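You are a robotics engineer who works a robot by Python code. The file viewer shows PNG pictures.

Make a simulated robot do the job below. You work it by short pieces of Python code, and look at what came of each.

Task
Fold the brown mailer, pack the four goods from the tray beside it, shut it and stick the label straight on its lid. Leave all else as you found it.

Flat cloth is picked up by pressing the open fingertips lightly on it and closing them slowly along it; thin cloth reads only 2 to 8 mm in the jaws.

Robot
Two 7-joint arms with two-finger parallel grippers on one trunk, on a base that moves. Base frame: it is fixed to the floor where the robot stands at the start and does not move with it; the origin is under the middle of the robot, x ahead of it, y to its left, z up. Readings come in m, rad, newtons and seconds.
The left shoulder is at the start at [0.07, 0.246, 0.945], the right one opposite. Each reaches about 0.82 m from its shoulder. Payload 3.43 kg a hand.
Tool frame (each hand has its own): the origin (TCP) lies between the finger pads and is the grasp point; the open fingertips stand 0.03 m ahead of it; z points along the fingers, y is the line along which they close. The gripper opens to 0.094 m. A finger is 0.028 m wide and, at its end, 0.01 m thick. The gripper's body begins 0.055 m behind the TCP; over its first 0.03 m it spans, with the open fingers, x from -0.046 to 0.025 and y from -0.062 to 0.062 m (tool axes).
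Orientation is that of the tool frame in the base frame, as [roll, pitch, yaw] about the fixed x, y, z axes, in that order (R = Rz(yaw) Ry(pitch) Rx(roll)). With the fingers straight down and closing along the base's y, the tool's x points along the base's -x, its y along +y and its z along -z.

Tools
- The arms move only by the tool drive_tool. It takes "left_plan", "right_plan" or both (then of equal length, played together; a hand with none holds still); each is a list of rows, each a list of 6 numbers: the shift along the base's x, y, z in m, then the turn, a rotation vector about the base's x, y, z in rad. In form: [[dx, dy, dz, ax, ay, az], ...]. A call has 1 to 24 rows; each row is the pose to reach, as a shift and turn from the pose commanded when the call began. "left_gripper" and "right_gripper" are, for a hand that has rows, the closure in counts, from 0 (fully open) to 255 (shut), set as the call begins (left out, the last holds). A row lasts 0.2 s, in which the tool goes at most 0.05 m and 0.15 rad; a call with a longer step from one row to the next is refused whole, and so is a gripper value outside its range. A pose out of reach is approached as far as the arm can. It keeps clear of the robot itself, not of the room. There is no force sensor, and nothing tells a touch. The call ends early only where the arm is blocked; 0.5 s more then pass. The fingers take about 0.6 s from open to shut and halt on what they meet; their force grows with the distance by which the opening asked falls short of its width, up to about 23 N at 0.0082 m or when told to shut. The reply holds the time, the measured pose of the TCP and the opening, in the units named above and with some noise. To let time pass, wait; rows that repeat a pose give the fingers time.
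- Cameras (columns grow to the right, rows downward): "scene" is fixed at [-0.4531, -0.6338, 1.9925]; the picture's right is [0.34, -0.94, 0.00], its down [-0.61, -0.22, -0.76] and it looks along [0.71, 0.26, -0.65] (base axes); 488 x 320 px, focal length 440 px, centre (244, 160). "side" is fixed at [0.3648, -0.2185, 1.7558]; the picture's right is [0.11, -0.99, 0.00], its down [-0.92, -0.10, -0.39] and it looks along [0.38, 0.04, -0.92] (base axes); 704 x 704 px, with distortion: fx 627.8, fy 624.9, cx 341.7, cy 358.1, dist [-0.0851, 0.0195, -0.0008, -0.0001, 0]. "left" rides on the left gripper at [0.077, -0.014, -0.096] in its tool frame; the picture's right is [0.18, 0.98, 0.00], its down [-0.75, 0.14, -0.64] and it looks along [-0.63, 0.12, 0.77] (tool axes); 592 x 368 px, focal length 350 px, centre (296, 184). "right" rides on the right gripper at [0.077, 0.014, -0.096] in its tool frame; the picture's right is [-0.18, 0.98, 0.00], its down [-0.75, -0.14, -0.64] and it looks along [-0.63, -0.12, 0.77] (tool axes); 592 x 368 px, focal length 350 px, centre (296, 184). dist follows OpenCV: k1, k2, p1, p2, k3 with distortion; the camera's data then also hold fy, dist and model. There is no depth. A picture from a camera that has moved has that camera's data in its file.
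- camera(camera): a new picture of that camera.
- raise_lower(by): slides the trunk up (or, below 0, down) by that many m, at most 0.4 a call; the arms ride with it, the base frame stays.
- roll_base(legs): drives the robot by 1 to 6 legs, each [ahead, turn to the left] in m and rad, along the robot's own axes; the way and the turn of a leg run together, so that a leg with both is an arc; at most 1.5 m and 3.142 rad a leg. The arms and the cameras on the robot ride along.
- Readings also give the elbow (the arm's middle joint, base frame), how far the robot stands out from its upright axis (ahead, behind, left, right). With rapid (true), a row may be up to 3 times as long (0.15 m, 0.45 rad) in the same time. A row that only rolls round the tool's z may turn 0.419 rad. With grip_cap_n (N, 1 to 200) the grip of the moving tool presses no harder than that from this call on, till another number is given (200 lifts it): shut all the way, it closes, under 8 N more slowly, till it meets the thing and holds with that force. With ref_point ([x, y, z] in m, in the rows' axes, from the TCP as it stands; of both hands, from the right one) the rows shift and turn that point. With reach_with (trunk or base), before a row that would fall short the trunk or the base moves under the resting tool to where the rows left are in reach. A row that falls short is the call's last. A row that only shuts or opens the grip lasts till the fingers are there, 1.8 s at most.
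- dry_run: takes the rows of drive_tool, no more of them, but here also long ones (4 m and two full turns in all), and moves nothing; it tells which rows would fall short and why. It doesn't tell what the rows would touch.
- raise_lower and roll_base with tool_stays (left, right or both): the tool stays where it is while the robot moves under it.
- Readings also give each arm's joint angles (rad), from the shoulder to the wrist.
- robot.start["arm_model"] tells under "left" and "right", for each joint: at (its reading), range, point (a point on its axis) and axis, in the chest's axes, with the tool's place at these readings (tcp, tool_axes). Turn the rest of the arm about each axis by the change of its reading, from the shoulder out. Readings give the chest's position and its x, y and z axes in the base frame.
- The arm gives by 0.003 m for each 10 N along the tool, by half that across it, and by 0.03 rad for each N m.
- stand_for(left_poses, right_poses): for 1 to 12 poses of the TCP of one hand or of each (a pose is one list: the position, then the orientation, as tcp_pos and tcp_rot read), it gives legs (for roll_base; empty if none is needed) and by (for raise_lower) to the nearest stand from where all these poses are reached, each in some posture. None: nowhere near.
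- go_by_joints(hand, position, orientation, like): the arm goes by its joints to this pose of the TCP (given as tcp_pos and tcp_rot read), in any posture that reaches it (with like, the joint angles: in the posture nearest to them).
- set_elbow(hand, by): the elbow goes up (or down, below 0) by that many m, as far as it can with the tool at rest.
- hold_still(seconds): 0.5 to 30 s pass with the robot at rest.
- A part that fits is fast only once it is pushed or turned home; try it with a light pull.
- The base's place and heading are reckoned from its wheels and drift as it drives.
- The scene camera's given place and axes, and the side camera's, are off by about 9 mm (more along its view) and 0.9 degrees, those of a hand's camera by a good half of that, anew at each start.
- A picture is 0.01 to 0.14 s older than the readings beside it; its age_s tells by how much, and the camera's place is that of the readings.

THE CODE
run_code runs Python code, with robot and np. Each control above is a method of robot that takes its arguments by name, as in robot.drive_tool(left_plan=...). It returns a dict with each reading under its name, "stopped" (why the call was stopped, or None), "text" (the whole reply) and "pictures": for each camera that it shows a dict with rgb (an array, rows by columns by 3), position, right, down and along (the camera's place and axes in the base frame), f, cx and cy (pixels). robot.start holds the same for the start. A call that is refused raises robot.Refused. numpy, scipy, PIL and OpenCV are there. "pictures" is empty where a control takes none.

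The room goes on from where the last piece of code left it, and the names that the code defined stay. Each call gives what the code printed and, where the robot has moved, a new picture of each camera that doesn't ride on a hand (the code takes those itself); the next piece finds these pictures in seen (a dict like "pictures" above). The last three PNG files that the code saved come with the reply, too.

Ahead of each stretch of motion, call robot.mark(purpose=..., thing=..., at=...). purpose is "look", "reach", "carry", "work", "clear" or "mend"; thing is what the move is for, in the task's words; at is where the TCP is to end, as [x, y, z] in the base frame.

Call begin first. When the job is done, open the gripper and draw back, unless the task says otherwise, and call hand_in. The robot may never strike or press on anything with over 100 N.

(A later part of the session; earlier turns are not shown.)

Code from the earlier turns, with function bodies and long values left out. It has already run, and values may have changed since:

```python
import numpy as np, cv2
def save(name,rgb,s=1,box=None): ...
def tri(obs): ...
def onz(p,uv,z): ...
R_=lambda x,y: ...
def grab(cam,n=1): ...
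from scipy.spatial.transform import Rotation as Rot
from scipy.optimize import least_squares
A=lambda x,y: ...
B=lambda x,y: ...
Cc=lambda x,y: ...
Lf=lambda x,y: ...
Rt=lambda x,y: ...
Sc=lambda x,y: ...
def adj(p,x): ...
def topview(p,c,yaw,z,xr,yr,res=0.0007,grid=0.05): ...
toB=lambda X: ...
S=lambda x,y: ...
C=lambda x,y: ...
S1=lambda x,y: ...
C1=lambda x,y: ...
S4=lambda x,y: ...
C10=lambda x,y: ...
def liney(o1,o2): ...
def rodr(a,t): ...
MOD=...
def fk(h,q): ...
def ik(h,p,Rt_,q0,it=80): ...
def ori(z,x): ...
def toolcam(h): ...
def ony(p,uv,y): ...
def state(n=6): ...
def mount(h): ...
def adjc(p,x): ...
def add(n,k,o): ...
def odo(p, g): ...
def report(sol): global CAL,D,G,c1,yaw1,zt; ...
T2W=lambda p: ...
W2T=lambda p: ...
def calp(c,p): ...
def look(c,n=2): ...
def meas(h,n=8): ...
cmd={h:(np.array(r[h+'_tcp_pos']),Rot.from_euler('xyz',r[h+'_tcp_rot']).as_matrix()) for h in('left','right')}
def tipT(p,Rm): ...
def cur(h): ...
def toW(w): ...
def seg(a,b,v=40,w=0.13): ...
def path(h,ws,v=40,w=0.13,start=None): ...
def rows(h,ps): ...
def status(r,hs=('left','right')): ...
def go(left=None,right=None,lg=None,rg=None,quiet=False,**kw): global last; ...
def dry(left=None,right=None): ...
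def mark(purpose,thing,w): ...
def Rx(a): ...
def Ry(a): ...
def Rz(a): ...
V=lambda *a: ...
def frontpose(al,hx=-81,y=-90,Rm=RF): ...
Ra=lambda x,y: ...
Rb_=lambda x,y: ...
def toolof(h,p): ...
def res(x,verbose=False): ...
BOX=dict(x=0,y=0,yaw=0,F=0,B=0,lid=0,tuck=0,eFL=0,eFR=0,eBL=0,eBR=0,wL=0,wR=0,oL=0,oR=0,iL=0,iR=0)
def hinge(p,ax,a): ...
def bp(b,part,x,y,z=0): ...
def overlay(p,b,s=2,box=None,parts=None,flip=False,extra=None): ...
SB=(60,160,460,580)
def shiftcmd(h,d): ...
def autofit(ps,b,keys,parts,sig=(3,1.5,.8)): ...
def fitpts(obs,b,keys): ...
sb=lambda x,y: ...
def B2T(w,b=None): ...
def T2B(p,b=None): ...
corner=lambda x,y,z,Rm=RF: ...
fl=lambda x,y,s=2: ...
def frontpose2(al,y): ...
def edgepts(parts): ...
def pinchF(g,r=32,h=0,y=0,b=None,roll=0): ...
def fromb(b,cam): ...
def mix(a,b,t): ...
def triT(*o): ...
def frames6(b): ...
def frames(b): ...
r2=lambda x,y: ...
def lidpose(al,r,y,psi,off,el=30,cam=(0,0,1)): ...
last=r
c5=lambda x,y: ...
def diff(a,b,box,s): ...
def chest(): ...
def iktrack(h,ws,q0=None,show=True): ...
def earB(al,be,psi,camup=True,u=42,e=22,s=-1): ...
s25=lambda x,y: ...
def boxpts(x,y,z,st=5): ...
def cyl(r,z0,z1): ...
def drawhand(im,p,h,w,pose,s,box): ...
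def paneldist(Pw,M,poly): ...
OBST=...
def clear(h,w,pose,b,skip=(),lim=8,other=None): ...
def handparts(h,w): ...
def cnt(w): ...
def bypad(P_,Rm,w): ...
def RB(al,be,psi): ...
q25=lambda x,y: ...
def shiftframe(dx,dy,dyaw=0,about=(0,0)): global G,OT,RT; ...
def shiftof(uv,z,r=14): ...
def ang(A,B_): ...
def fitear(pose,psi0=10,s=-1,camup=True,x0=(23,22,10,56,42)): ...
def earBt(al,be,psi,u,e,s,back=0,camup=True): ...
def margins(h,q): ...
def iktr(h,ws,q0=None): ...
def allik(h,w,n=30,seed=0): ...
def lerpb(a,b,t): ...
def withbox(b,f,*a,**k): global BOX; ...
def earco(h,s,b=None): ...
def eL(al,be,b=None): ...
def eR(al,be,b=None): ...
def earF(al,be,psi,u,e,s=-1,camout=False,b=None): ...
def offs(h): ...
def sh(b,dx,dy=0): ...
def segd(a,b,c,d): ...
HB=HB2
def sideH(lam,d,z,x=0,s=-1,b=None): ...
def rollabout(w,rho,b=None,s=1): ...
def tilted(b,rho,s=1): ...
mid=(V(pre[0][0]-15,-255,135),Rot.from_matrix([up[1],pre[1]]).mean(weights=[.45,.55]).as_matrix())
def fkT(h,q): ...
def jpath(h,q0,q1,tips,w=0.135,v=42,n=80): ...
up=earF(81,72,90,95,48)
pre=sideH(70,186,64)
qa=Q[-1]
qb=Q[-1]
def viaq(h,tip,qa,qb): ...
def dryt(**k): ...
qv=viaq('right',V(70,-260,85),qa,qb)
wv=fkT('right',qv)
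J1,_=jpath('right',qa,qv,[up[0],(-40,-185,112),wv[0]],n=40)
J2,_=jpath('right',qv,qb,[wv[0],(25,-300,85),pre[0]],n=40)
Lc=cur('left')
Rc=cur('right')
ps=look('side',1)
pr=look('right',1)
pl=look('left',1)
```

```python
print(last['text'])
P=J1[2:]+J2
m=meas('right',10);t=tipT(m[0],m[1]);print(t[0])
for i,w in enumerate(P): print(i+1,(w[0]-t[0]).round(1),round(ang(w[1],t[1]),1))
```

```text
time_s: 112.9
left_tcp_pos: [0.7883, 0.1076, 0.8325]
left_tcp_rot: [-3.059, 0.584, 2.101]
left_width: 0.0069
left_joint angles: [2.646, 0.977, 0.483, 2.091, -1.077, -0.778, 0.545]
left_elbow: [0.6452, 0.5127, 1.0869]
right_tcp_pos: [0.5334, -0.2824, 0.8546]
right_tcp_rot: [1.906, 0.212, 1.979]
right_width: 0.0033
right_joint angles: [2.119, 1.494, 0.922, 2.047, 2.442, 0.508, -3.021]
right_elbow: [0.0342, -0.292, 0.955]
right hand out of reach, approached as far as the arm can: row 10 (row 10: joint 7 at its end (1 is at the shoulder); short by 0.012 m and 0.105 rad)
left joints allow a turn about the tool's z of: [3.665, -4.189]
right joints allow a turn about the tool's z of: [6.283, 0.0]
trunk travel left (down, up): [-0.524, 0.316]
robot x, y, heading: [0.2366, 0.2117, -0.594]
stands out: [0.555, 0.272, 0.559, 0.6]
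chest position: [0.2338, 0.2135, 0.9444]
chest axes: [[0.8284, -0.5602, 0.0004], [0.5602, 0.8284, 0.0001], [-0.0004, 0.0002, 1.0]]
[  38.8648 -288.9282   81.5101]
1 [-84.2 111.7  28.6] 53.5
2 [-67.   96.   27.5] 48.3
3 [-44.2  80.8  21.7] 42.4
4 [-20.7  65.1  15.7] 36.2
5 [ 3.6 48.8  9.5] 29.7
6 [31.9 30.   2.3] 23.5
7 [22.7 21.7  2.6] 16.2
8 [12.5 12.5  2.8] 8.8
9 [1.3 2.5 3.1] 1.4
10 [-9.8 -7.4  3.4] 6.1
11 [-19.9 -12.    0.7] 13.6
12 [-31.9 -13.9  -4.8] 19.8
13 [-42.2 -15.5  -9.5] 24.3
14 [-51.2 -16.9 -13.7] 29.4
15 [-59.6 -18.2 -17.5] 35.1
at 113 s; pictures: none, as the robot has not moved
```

```python
def resync(h,n=12):
    m=meas(h,n);cmd[h]=(m[0],m[1])
resync('right')
q0=np.array(last['right_joint angles'])
OBST['goods']=((-140,195),(-572,-330),(-3,24))
def jsim(h,q0,q1,w=5,n=13,b=None):
    cp,cR=chest()
    for t in np.linspace(0,1,n):
        q=q0*(1-t)+q1*t;p=fkT(h,q);pts=fk(h,q)[2];A_=np.concatenate([v[0] for v in handparts(h,w).values()])@p[1].T+p[0]
        print(p[0].round(0),p[1][:,2].round(2),'low %.0f'%A_[:,2].min(),'el',W2T(cp+cR@pts[3]).round(0),'wr',W2T(cp+cR@pts[5]).round(0),clear(h,w,p,b or BOX,lim=15))
for tgt,qg in((sideH(68,195,85),[2.2,1.25,0.6,1.7,0.4,-1.3,0.0]),(sideH(68,195,85),[2.45,1.07,0.3,1.66,0.57,-1.44,0.04]),(sideH(60,200,110),[2.15,1.35,0.8,1.7,0.1,-1.3,0.0])):
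    E,Q,EL,WR=iktr('right',[tgt],q0=qg);print(Q[0].round(2));jsim('right',q0,Q[0],n=9)
```

```text
[ 2.37  1.23  0.57  1.67  0.32 -1.46  0.28]
[  38. -288.   83.] [ 0.56  0.76 -0.32] low 62 el [-385. -603.  190.] wr [ -85. -456.  153.] []
[  89. -332.   86.] [ 0.75  0.59 -0.3 ] low 63 el [-377. -602.  195.] wr [ -75. -462.  152.] []
[ 125. -364.  115.] [ 0.87  0.47 -0.16] low 79 el [-371. -600.  201.] wr [ -65. -469.  151.] []
[ 139. -375.  158.] [0.89 0.46 0.03] low 104 el [-364. -598.  207.] wr [ -56. -476.  151.] []
[ 132. -363.  194.] [0.81 0.55 0.19] low 102 el [-358. -596.  214.] wr [ -47. -483.  152.] []
[ 105. -335.  209.] [0.66 0.71 0.25] low 102 el [-352. -593.  221.] wr [ -39. -492.  154.] []
[  66. -306.  193.] [0.44 0.88 0.16] low 108 el [-347. -590.  228.] wr [ -31. -501.  157.] []
[  22. -295.  148.] [ 0.21  0.98 -0.06] low 103 el [-342. -587.  235.] wr [ -24. -510.  162.] []
[ -21. -316.   85.] [-0.01  0.93 -0.37] low 73 el [-338. -584.  243.] wr [ -17. -520.  167.] []
[ 2.55  1.07  0.27  1.67  0.54 -1.46  0.12]
[  38. -288.   83.] [ 0.56  0.76 -0.32] low 62 el [-385. -603.  190.] wr [ -85. -456.  153.] []
[  88. -325.   79.] [ 0.73  0.6  -0.32] low 57 el [-373. -601.  199.] wr [ -74. -457.  149.] []
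[ 124. -353.  100.] [ 0.85  0.49 -0.21] low 67 el [-363. -597.  209.] wr [ -63. -460.  145.] []
[ 141. -361.  135.] [ 0.88  0.47 -0.04] low 87 el [-353. -594.  220.] wr [ -53. -465.  143.] []
[ 138. -349.  168.] [0.82 0.56 0.11] low 94 el [-345. -589.  232.] wr [ -43. -472.  143.] []
[ 115. -324.  183.] [0.68 0.71 0.17] low 95 el [-339. -584.  244.] wr [ -35. -481.  145.] []
[  76. -299.  173.] [0.47 0.87 0.1 ] low 101 el [-334. -579.  258.] wr [ -28. -492.  150.] []
[  29. -292.  136.] [ 0.23  0.97 -0.09] low 94 el [-330. -573.  272.] wr [ -22. -505.  157.] []
[ -21. -316.   85.] [-0.01  0.93 -0.37] low 73 el [-328. -566.  286.] wr [ -17. -520.  167.] []
[ 2.32  1.28  0.79  1.68  0.11 -1.52  0.54]
[  38. -288.   83.] [ 0.56  0.76 -0.32] low 62 el [-385. -603.  190.] wr [ -85. -456.  153.] []
[  92. -334.   98.] [ 0.76  0.58 -0.28] low 72 el [-379. -602.  195.] wr [ -75. -463.  159.] []
[ 127. -366.  142.] [ 0.88  0.47 -0.11] low 100 el [-373. -601.  200.] wr [ -66. -469.  166.] []
[ 136. -373.  198.] [0.88 0.47 0.11] low 124 el [-367. -599.  206.] wr [ -56. -476.  173.] []
[ 120. -355.  242.] [0.76 0.58 0.28] low 128 el [-362. -597.  211.] wr [ -48. -483.  181.] []
[  86. -323.  256.] [0.57 0.76 0.3 ] low 136 el [-357. -595.  217.] wr [ -39. -490.  189.] []
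[  45. -294.  233.] [0.35 0.92 0.16] low 149 el [-352. -593.  223.] wr [ -31. -497.  199.] []
[   7. -289.  178.] [ 0.14  0.98 -0.14] low 140 el [-348. -590.  230.] wr [ -24. -505.  209.] []
[ -20. -321.  110.] [-0.01  0.87 -0.5 ] low 99 el [-344. -588.  236.] wr [ -17. -512.  220.] []
at 113 s; pictures: none, as the robot has not moved
```

```python
tgt=sideH(70,188,70)
E,Q,EL,WR=iktr('right',[tgt],q0=[2.4,1.15,0.45,1.67,0.42,-1.45,0.15]);jsim('right',q0,Q[0],n=6)
def gojoints(h,w,like):
    global last
    p,Rm=toW(w);last=robot.go_by_joints(hand=h,position=[float(v) for v in p],orientation=[float(v) for v in Rot.from_matrix(Rm).as_euler('xyz')],like=[float(v) for v in like]);cmd[h]=(p,Rm);print(last['stopped']);status(last)
gojoints('right',tgt,Q[0])
_go=go
def go(*a,**k):
    r=_go(*a,**k)
    if 'out of reach' in r['text']: print(r['text']);raise RuntimeError('fell short')
    return r
ps=look('side',1); pr=look('right',1)
save('a.png',overlay(ps,BOX,3,SB)); save('b.png',overlay(pr,BOX,2))
```

```text
[  38. -288.   83.] [ 0.56  0.76 -0.32] low 62 el [-385. -603.  190.] wr [ -85. -456.  153.] []
[ 111. -349.   90.] [ 0.82  0.52 -0.25] low 62 el [-370. -600.  200.] wr [ -69. -463.  146.] []
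[ 140. -368.  143.] [0.88 0.47 0.01] low 90 el [-357. -596.  212.] wr [ -54. -472.  141.] []
[ 118. -337.  180.] [0.72 0.67 0.19] low 87 el [-346. -590.  225.] wr [ -40. -484.  138.] []
[  56. -296.  154.] [0.38 0.92 0.07] low 92 el [-336. -584.  240.] wr [ -28. -499.  139.] []
[ -21. -309.   70.] [-0.01  0.94 -0.34] low 56 el [-329. -578.  255.] wr [ -17. -516.  145.] []
None
left tip [ 24.8 145.8  44.5] off [-1.3 -1.9  2.5] rot off [-0.5 -0.5 -0. ] w 0.0069 q [2.644, 0.977, 0.483, 2.091, -1.079, -0.778, 0.546] elbow [-336.  408.  324.]
right tip [ -21.7 -308.3   70.3] off [-1.   0.9  0.3] rot off [-0.  -0.1 -0.1] w 0.0033 q [2.405, 1.157, 0.424, 1.669, 0.449, -1.431, 0.134] elbow [-329. -577.  258.]
at 117 s; pictures: scene, side, a.png, b.png
```

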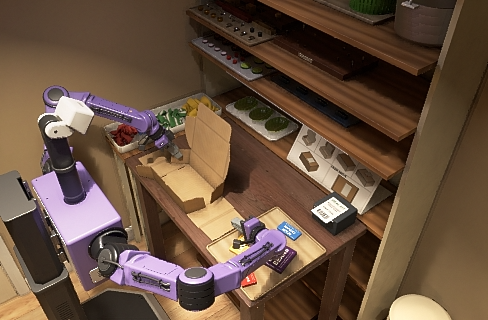

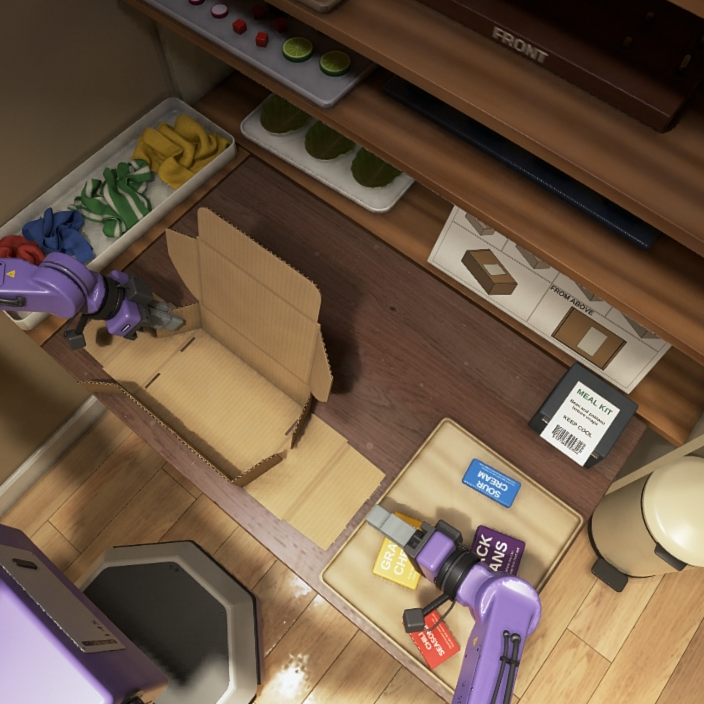

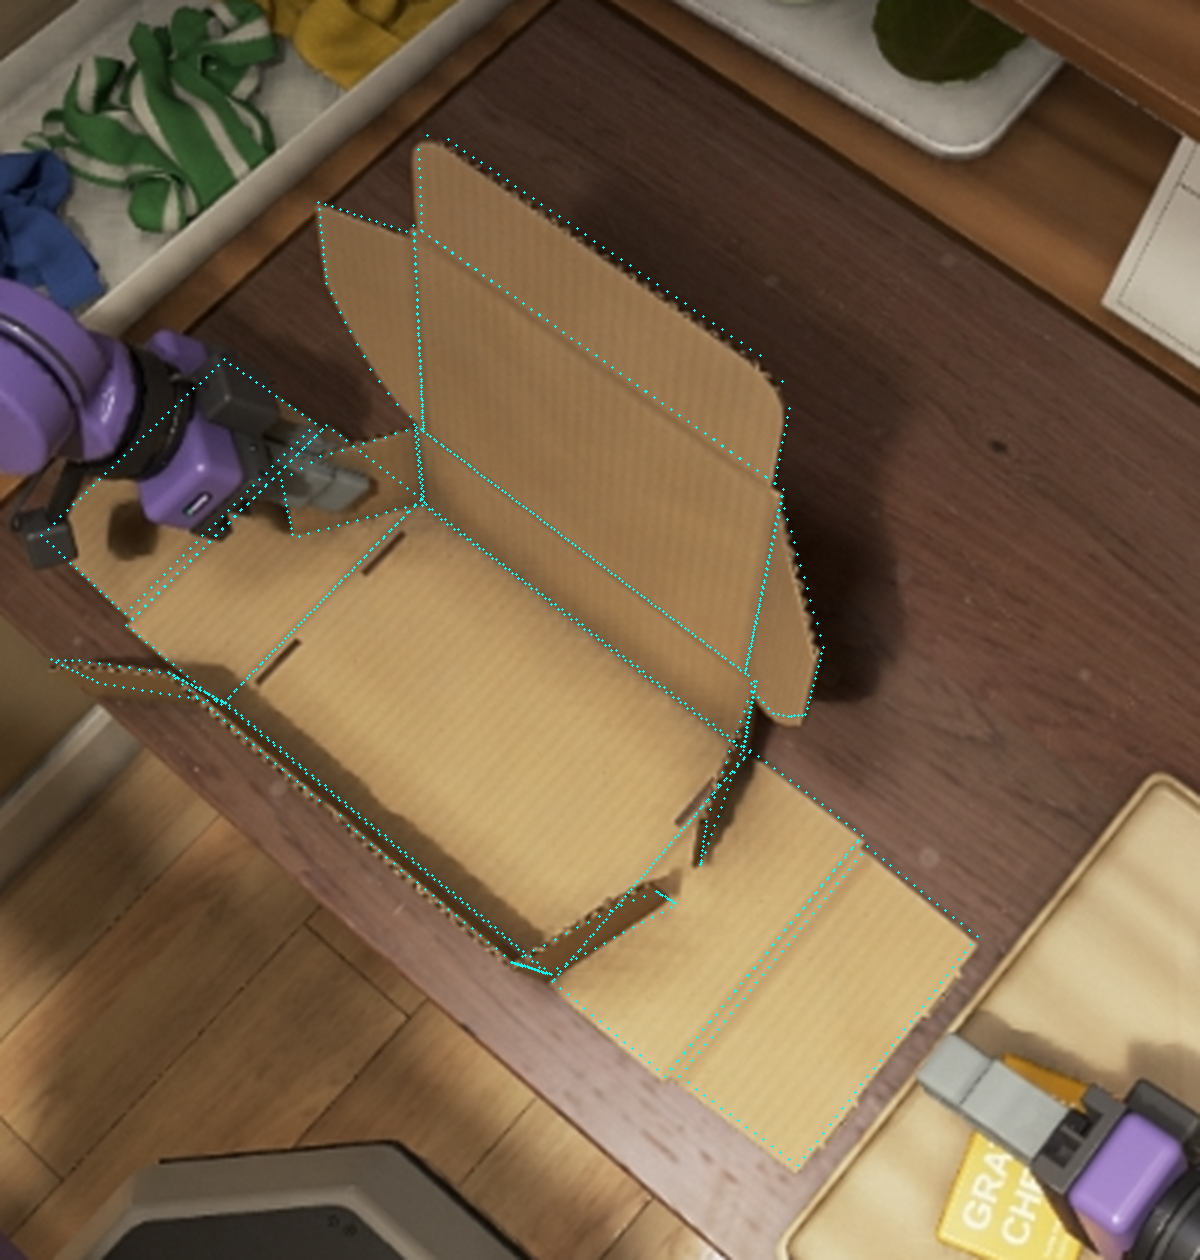

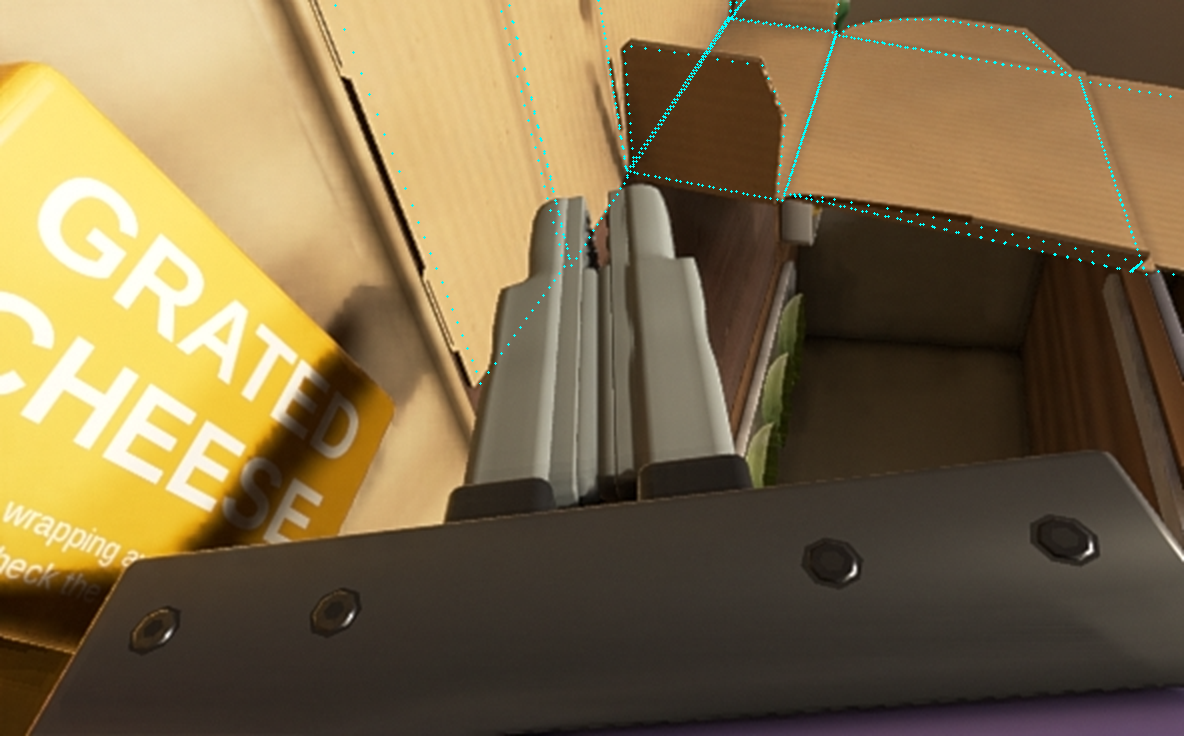

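```python
BOX.update(x=-27,y=4,yaw=0.7,B=79,F=82,eFR=67,eBR=68)
L0=cur('left');L0=(L0[0]+V(0,0,1.2),L0[1])
Ll=[rollabout(L0,r) for r in(4,9,13,16)]
mark('work','mailer: lift right side flap',Ll[-1])
go(left=Ll,right=[sideH(70,188,70),sideH(70,187,64),sideH(70,186,60)])
BT=tilted(BOX,14)
ps=look('side',1); pr=look('right',1); pl=look('left',1)
save('a.png',overlay(ps,BT,3,SB)); save('b.png',overlay(pr,BT,2)); save('c.png',overlay(pl,BT,2))
```

```text
left tip [ 25.2 157.7  39.2] off [-0.8 -1.9  2.6] rot off [ 0.4 -0.2 -0.4] w 0.0067 q [2.566, 1.227, 0.515, 2.054, -0.915, -0.728, 0.274] elbow [-357.  443.  262.]
right tip [ -22.8 -307.9   59.3] off [ 0.4 -0.4 -0.7] rot off [ 0.1 -0.1  0.1] w 0.0033 q [2.386, 1.161, 0.421, 1.677, 0.443, -1.417, 0.105] elbow [-327. -578.  256.]
t 118.2
at 118 s; pictures: scene, side, a.png, b.png, c.png
```

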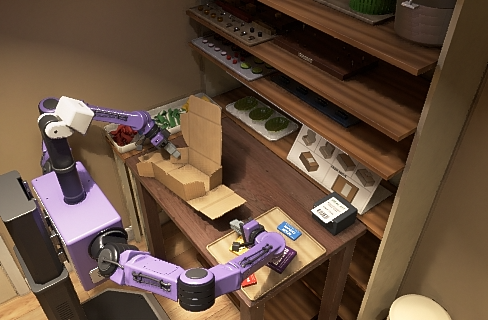

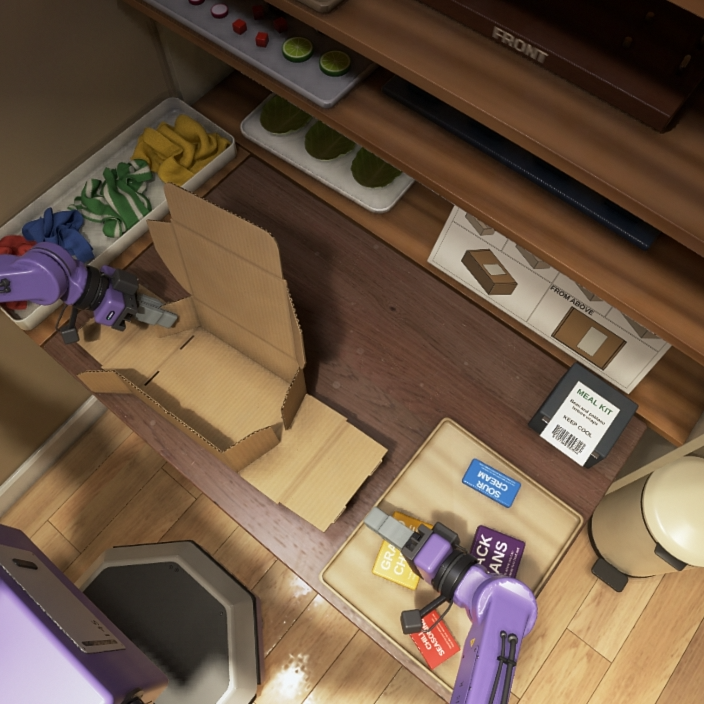

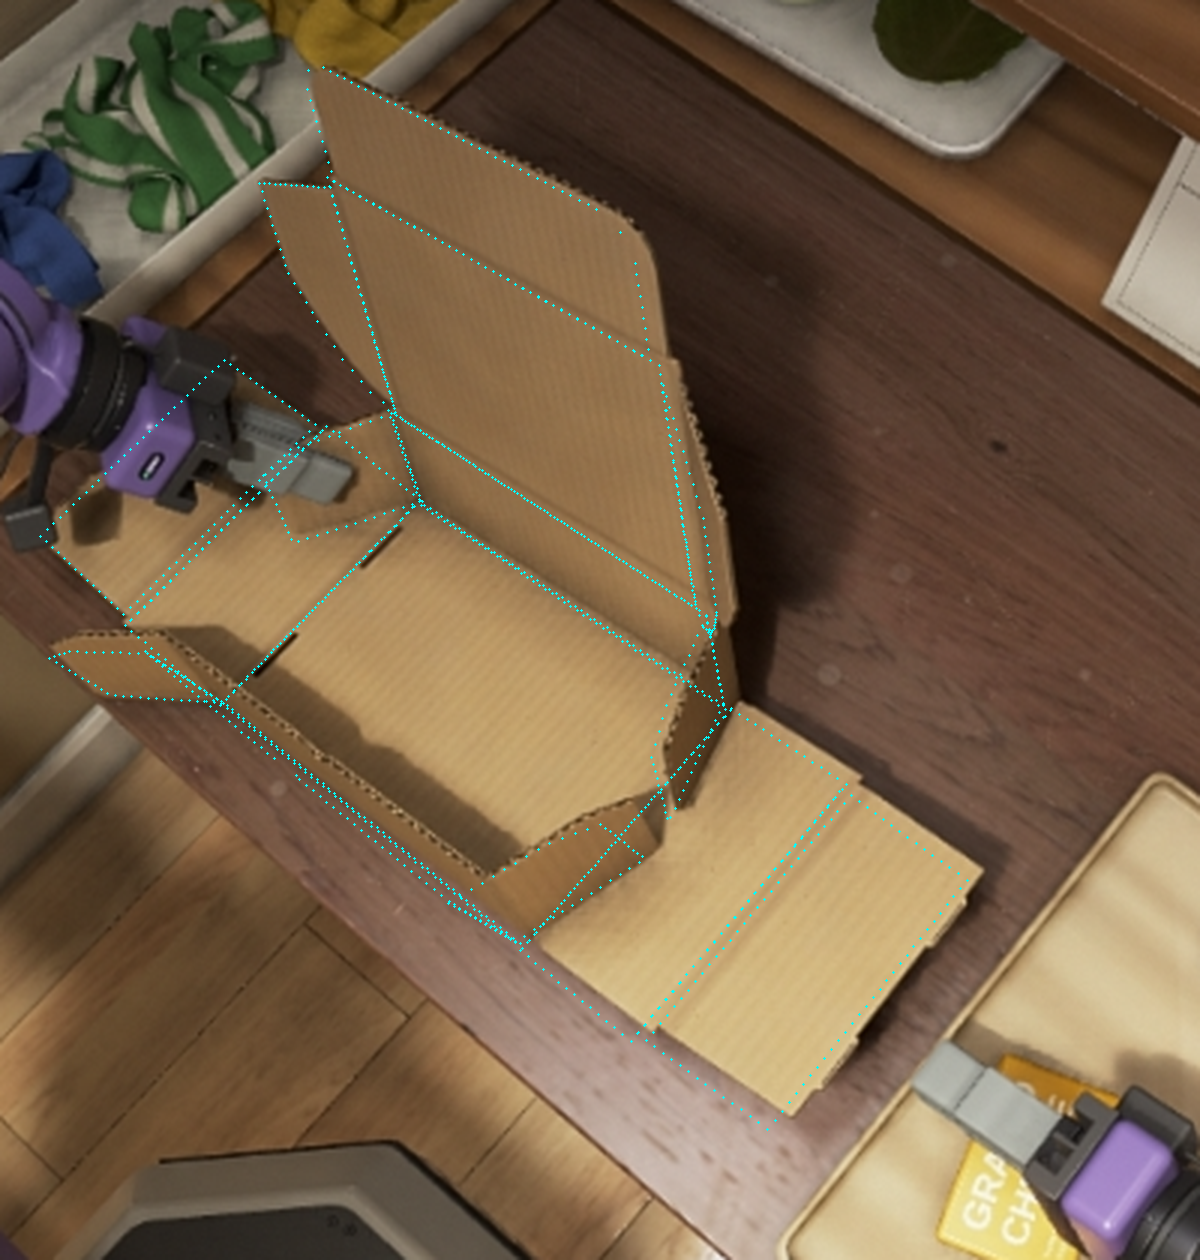

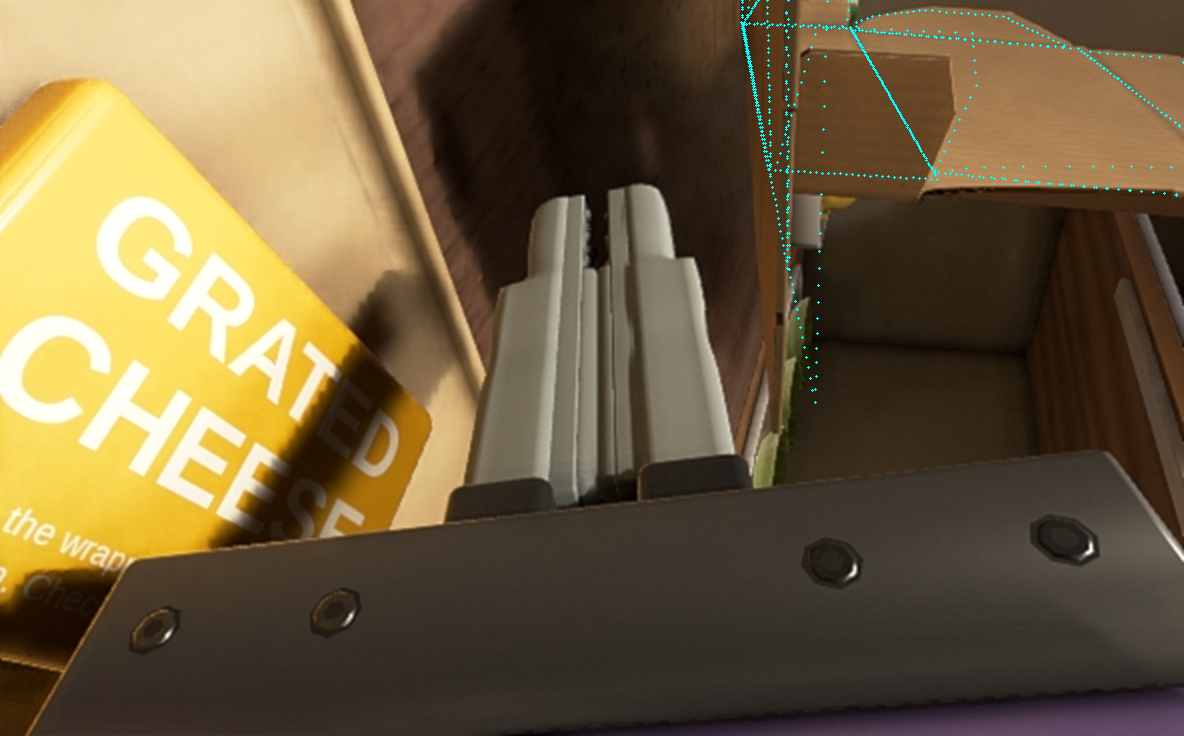

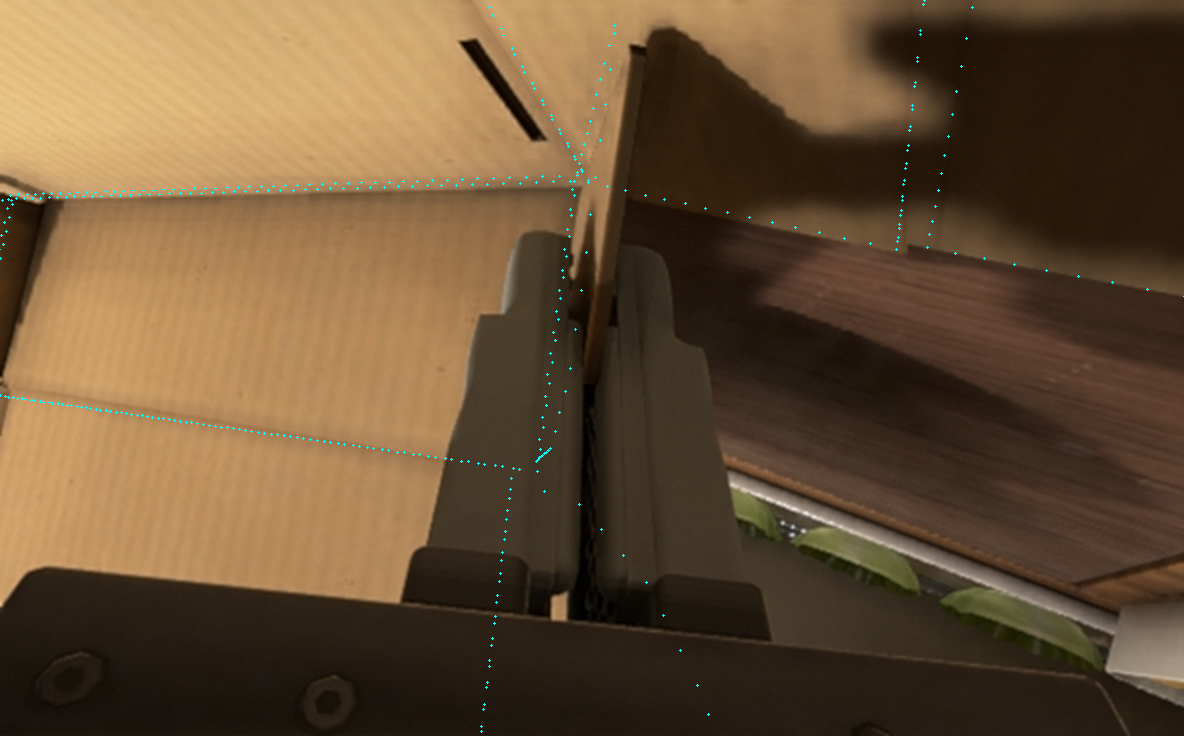

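```python
BT['pitch']=0;BT['oR']=-3;BT['iR']=-2;BT['F']=93
obs=[(ps,sb(361,568),'base',(27,119.7)),(ps,sb(400,529),'base',(60,119.7)),(ps,sb(256,675),'base',(-60,119.7)),(ps,sb(295,634),'base',(-27,119.7)),(pl,r2(467,41),'base',(27,119.7)),(pl,r2(538,139),'base',(60,119.7)),
(ps,sb(983,871),'iR',(76,-287)),(ps,sb(791,1114),'iR',(-76,-287)),(ps,sb(862,777),'oR',(82.5,-204.5)),(ps,sb(655,1031),'oR',(-83.5,-204.5)),(ps,sb(741,703),'base',(81,-125.5)),(pr,r2(790,193),'base',(81,-125.5)),(pr,r2(921,201),'B',(159.5,-122.5)),(pr,r2(778,318),'iR',(27,-289)),(ps,sb(487,877),'F',(-160,-122.5)),(ps,sb(165,634),'F',(-160,122.5)),(ps,sb(678,362),'lid',(319,-115.5))]
f=fitpts(obs,BT,['x','y','z','yaw','roll','pitch','oR','F','B']);print(f);BT.update(f)
print(bp(BT,'iR',0,-287),bp(BT,'iR',0,-250),bp(BT,'base',0,-125.5))
save('b.png',overlay(pr,BT,2))
for d,z in((165,52),(145,45),(125,38)):
    w=sideH(70,d,z,x=8);print(w[0].round(0),clear('right',3,w,BT,lim=25))
```

```text
res [  0.8   0.2   0.7  -0.3   0.7   1.3   1.2   0.8  -0.3   0.1  -0.8   1.    1.   -0.9   1.9   1.   -0.3  -1.6  -0.4  -0.4   0.1  -1.3 -10.6  -0.8   5.8  -1.7
  -0.1  -1.2  -1.1  -1.4  -0.4   0.1  -0.5  -3.5]
{'x': -21.96, 'y': 6.52, 'z': 32.54, 'yaw': 2.42, 'roll': -13.47, 'pitch': -1.6, 'oR': -2.22, 'F': 89.16, 'B': 79.69}
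[ -10.3458 -274.2651   90.5709] [ -11.8118 -237.7758   84.6224] [ -16.8066 -115.4189   61.7735]
[ -15. -286.   52.] ['f-/tray 20', 'f-/goods 25', 'rail/tray 16', 'rail/goods 14', 'body/tray 25', 'body/goods 23']
[ -16. -266.   45.] ['f+/iR 21', 'f-/tray 16', 'f-/goods 25', 'rail/tray 9', 'rail/goods 7', 'body/tray 18', 'body/goods 16']
[ -16. -246.   38.] ['f+/iR 21', 'f-/tray 16', 'rail/tray 2', 'rail/goods 0', 'body/tray 11', 'body/goods 9']
at 118 s; pictures: b.png
```

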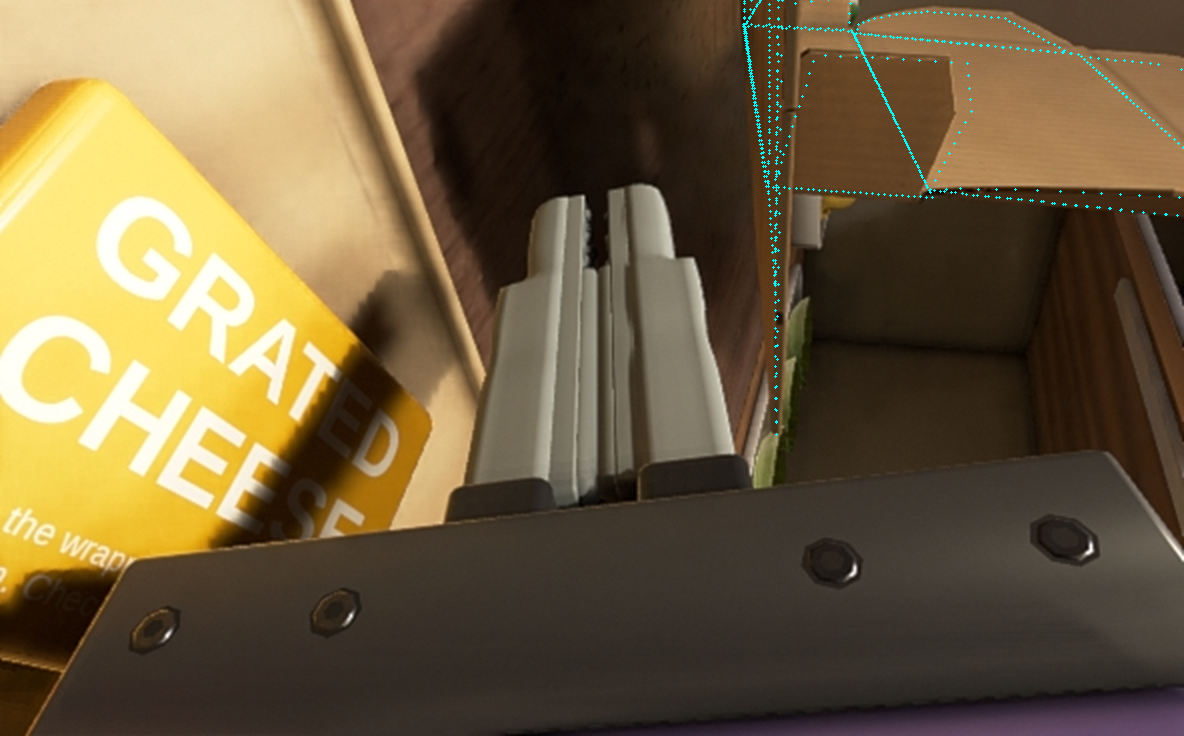

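```python
Lc=cur('left')
L1=eL(74,58,HB);L1=(L1[0]+V(0,0,0.5),L1[1])
def blend(a,b,t): return (a[0]*(1-t)+b[0]*t,Rot.from_matrix([a[1],b[1]]).mean(weights=[1-t+1e-9,t+1e-9]).as_matrix())
Ll=[Lc]*3+[rollabout(blend(L0,L1,t),r) for t,r in((.1,13),(.35,9),(.6,5),(.85,2),(1,0))]
Rr=[sideH(70,d,z,x=x) for d,z,x in((168,56,5),(146,52,7),(127,51,8),(121,51,8),(119,52,8))]
for w in Rr: print(w[0].round(0),clear('right',3,w,BT,lim=12))
mark('work','mailer: raise right side wall',sideH(70,33,66,x=6))
go(left=Ll,right=Rr)
BOX.update(B=71,eBL=58,oR=22,iR=25,yaw=1.5)
ps=look('side',1); pr=look('right',1); pl=look('left',1)
save('a.png',overlay(ps,BOX,3,SB)); save('b.png',overlay(pr,BOX,2)); save('c.png',overlay(pl,BOX,2))
```

```text
[ -18. -289.   56.] []
[ -17. -267.   52.] []
[ -16. -248.   51.] ['f+/iR 10']
[ -16. -242.   51.] ['f+/iR 7']
[ -16. -240.   52.] ['f+/iR 6']
left tip [ 32.1 151.7  47.5] off [-1.7  1.4  1.4] rot off [-0.6  0.   0.3] w 0.0075 q [2.536, 0.935, 0.579, 1.913, -0.731, -0.958, 0.321] elbow [-312.  400.  321.]
right tip [ -15.6 -239.4   51.6] off [ 0.4  1.  -0.4] rot off [ 0.1 -0.1 -0. ] w 0.003 q [2.295, 1.04, 0.499, 1.763, 0.471, -1.196, -0.007] elbow [-298. -560.  267.]
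t 121.2
at 121 s; pictures: scene, side, a.png, b.png, c.png
```

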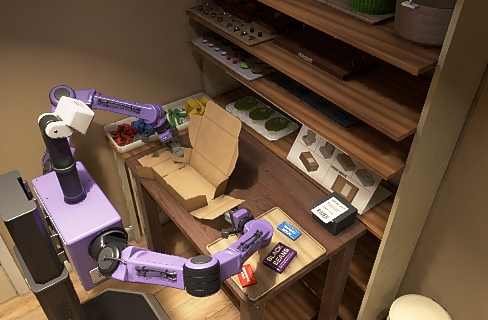

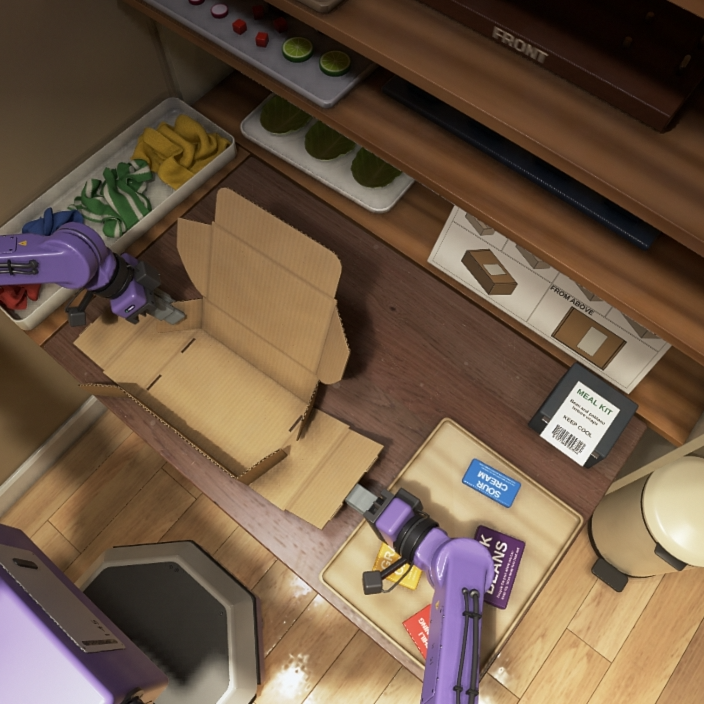

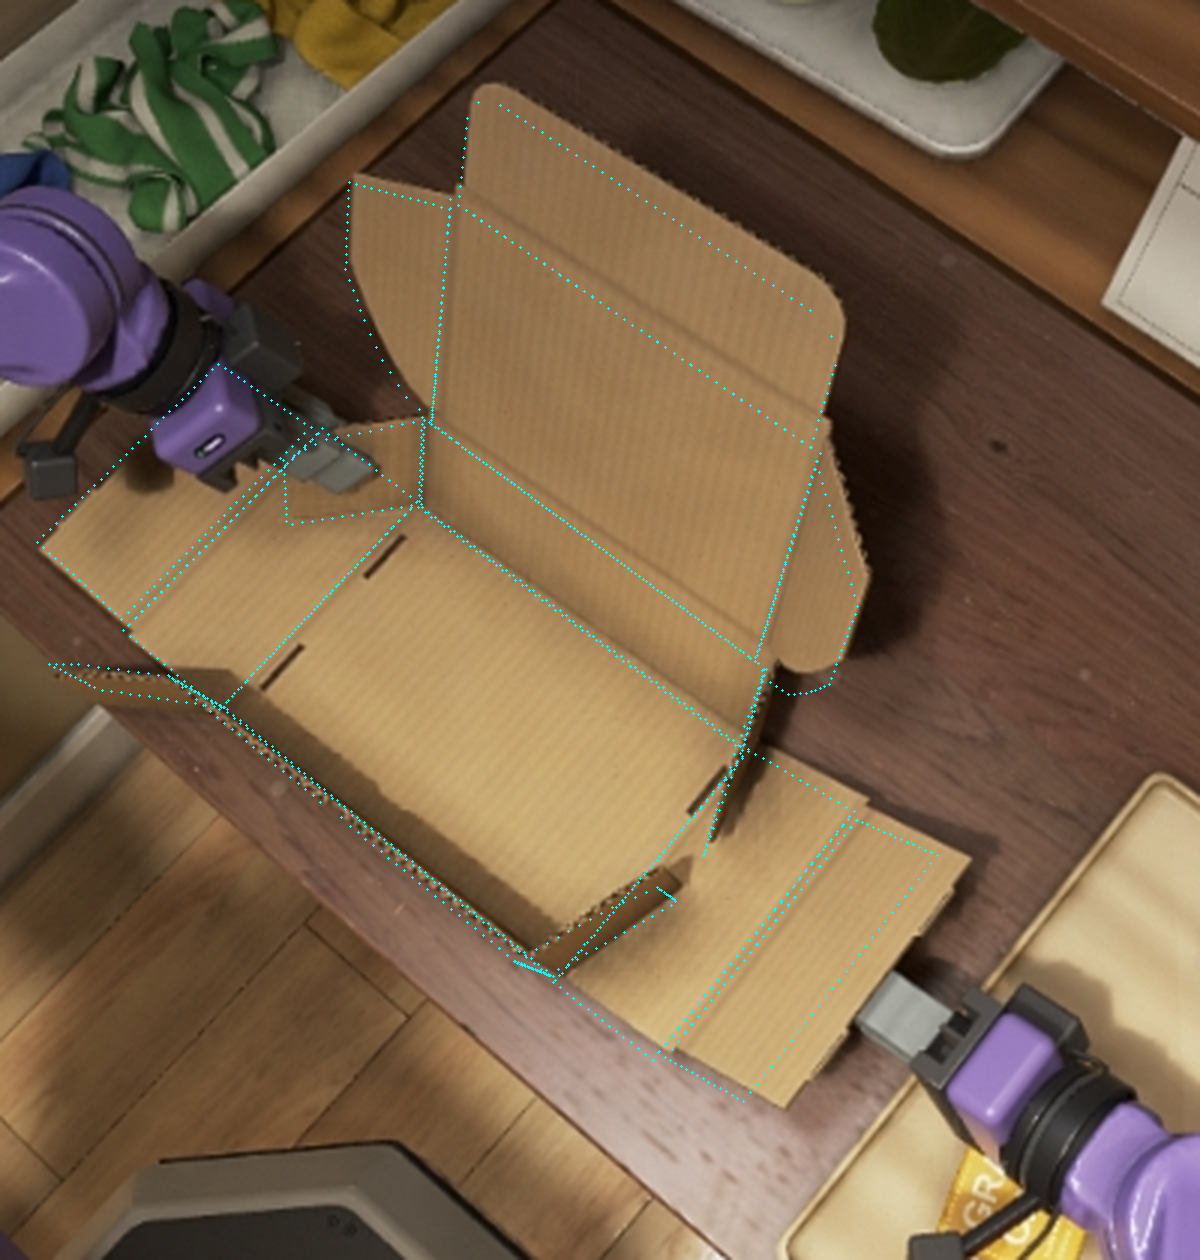

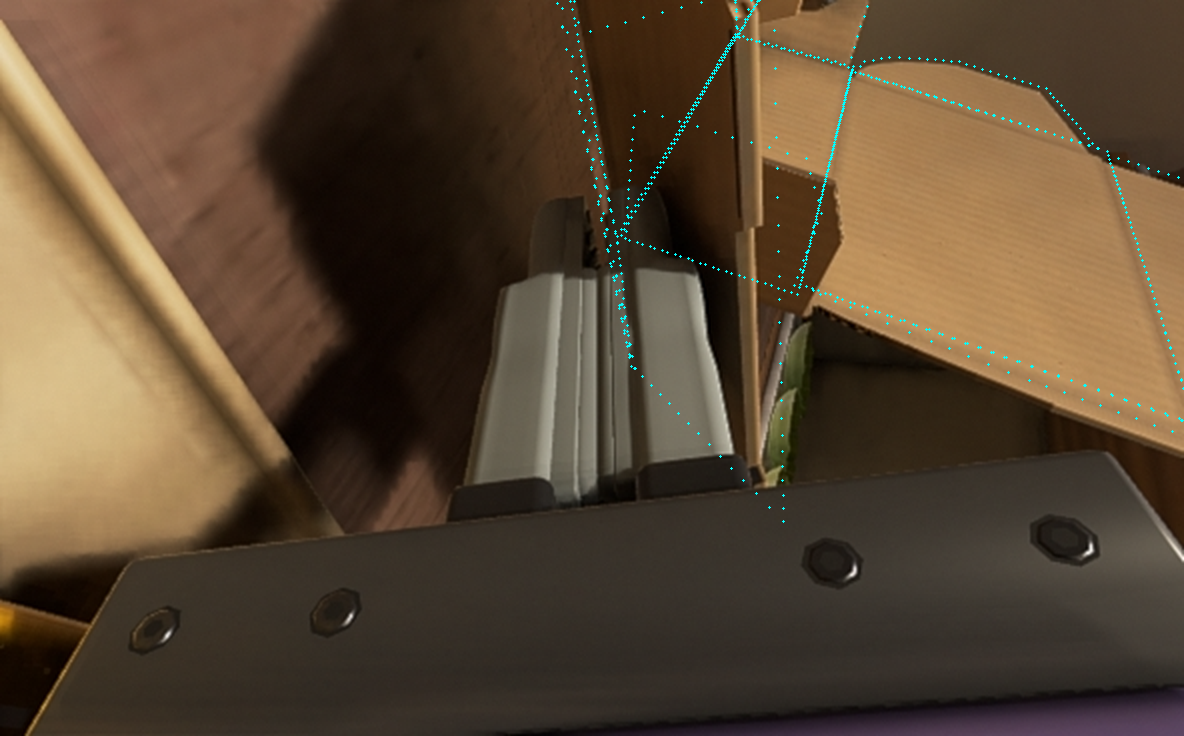

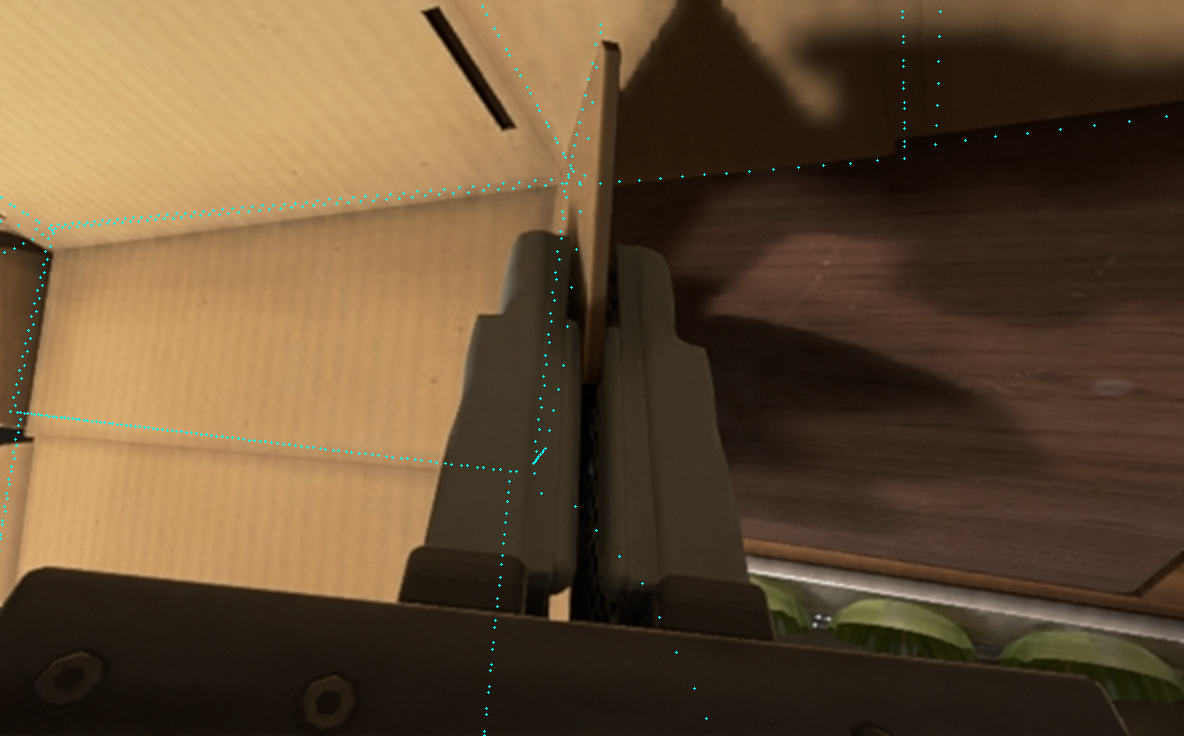

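```python
BT={**BOX,'z':8,'roll':-3,'pitch':0,'oR':18,'iR':12}
obs=[(ps,sb(365,577),'base',(27,119.7)),(ps,sb(404,537),'base',(60,119.7)),(ps,sb(263,688),'base',(-60,119.7)),(ps,sb(302,647),'base',(-27,119.7)),(ps,sb(690,812),'base',(27,-119.7)),(ps,sb(726,768),'base',(60,-119.7)),(pl,r2(430,9),'base',(27,119.7)),(pl,r2(509,128),'base',(60,119.7)),(pl,r2(53,252),'base',(81,-122.5)),(pl,r2(30,436),'B',(159.5,-122.5)),
(ps,sb(971,859),'iR',(76,-287)),(ps,sb(785,1108),'iR',(-76,-287)),(ps,sb(869,800),'oR',(82.5,-204.5)),(pr,r2(808,314),'B',(159.5,-122.5)),(pr,r2(752,229),'iR',(-27+54,-288.5,-1.2)),(ps,sb(533,957),'F',(-160,-122.5)),(ps,sb(830,421),'lid',(319,-115.5)),(ps,sb(457,186),'lid',(319,115.5)),(ps,sb(683,884),'eFR',(-89,-200.3)),(ps,sb(711,840),'eBR',(141.6,-200.3))]
f=fitpts(obs,BT,['x','y','z','yaw','roll','pitch','oR','iR','F','B','eFR','eBR']);print(f);BT.update(f)
print(bp(BT,'iR',0,-287),bp(BT,'sR',0,-207),bp(BT,'base',0,-125.5),bp(BT,'base',81,125.5),bp(BT,'base',-81,125.5))
save('a.png',overlay(ps,BT,3,SB));save('b.png',overlay(pr,BT,2))
```

```text
res [ -1.7   0.8  -3.9  -1.5   4.1   4.8   1.8   2.9  -0.6   1.7  -1.3  -0.    7.1  -6.7  -2.4   7.6  -0.5  -2.1  -7.   -2.  -27.6   3.6 -24.2   5.3  -4.6   5.5
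   2.5  -1.5   0.2  16.1   6.5   4.9   4.5   5.7   0.4  -0.1   0.3  -0.2   5.8 -16.3]
{'x': -23.69, 'y': 2.03, 'z': -13.04, 'yaw': 3.5, 'roll': 2.09, 'pitch': 17.73, 'oR': 20.0, 'iR': 43.95, 'F': 98.5, 'B': 51.4, 'eFR': 77.73, 'eBR': 70.24}
[ -39.1576 -239.3627   72.6458] [ -20.0075 -199.7657    6.6548] [ -16.0335 -123.1526  -17.6169] [ 45.7172 131.0247  16.1876] [-108.4102  123.4004  -33.1138]
at 121 s; pictures: a.png, b.png
```

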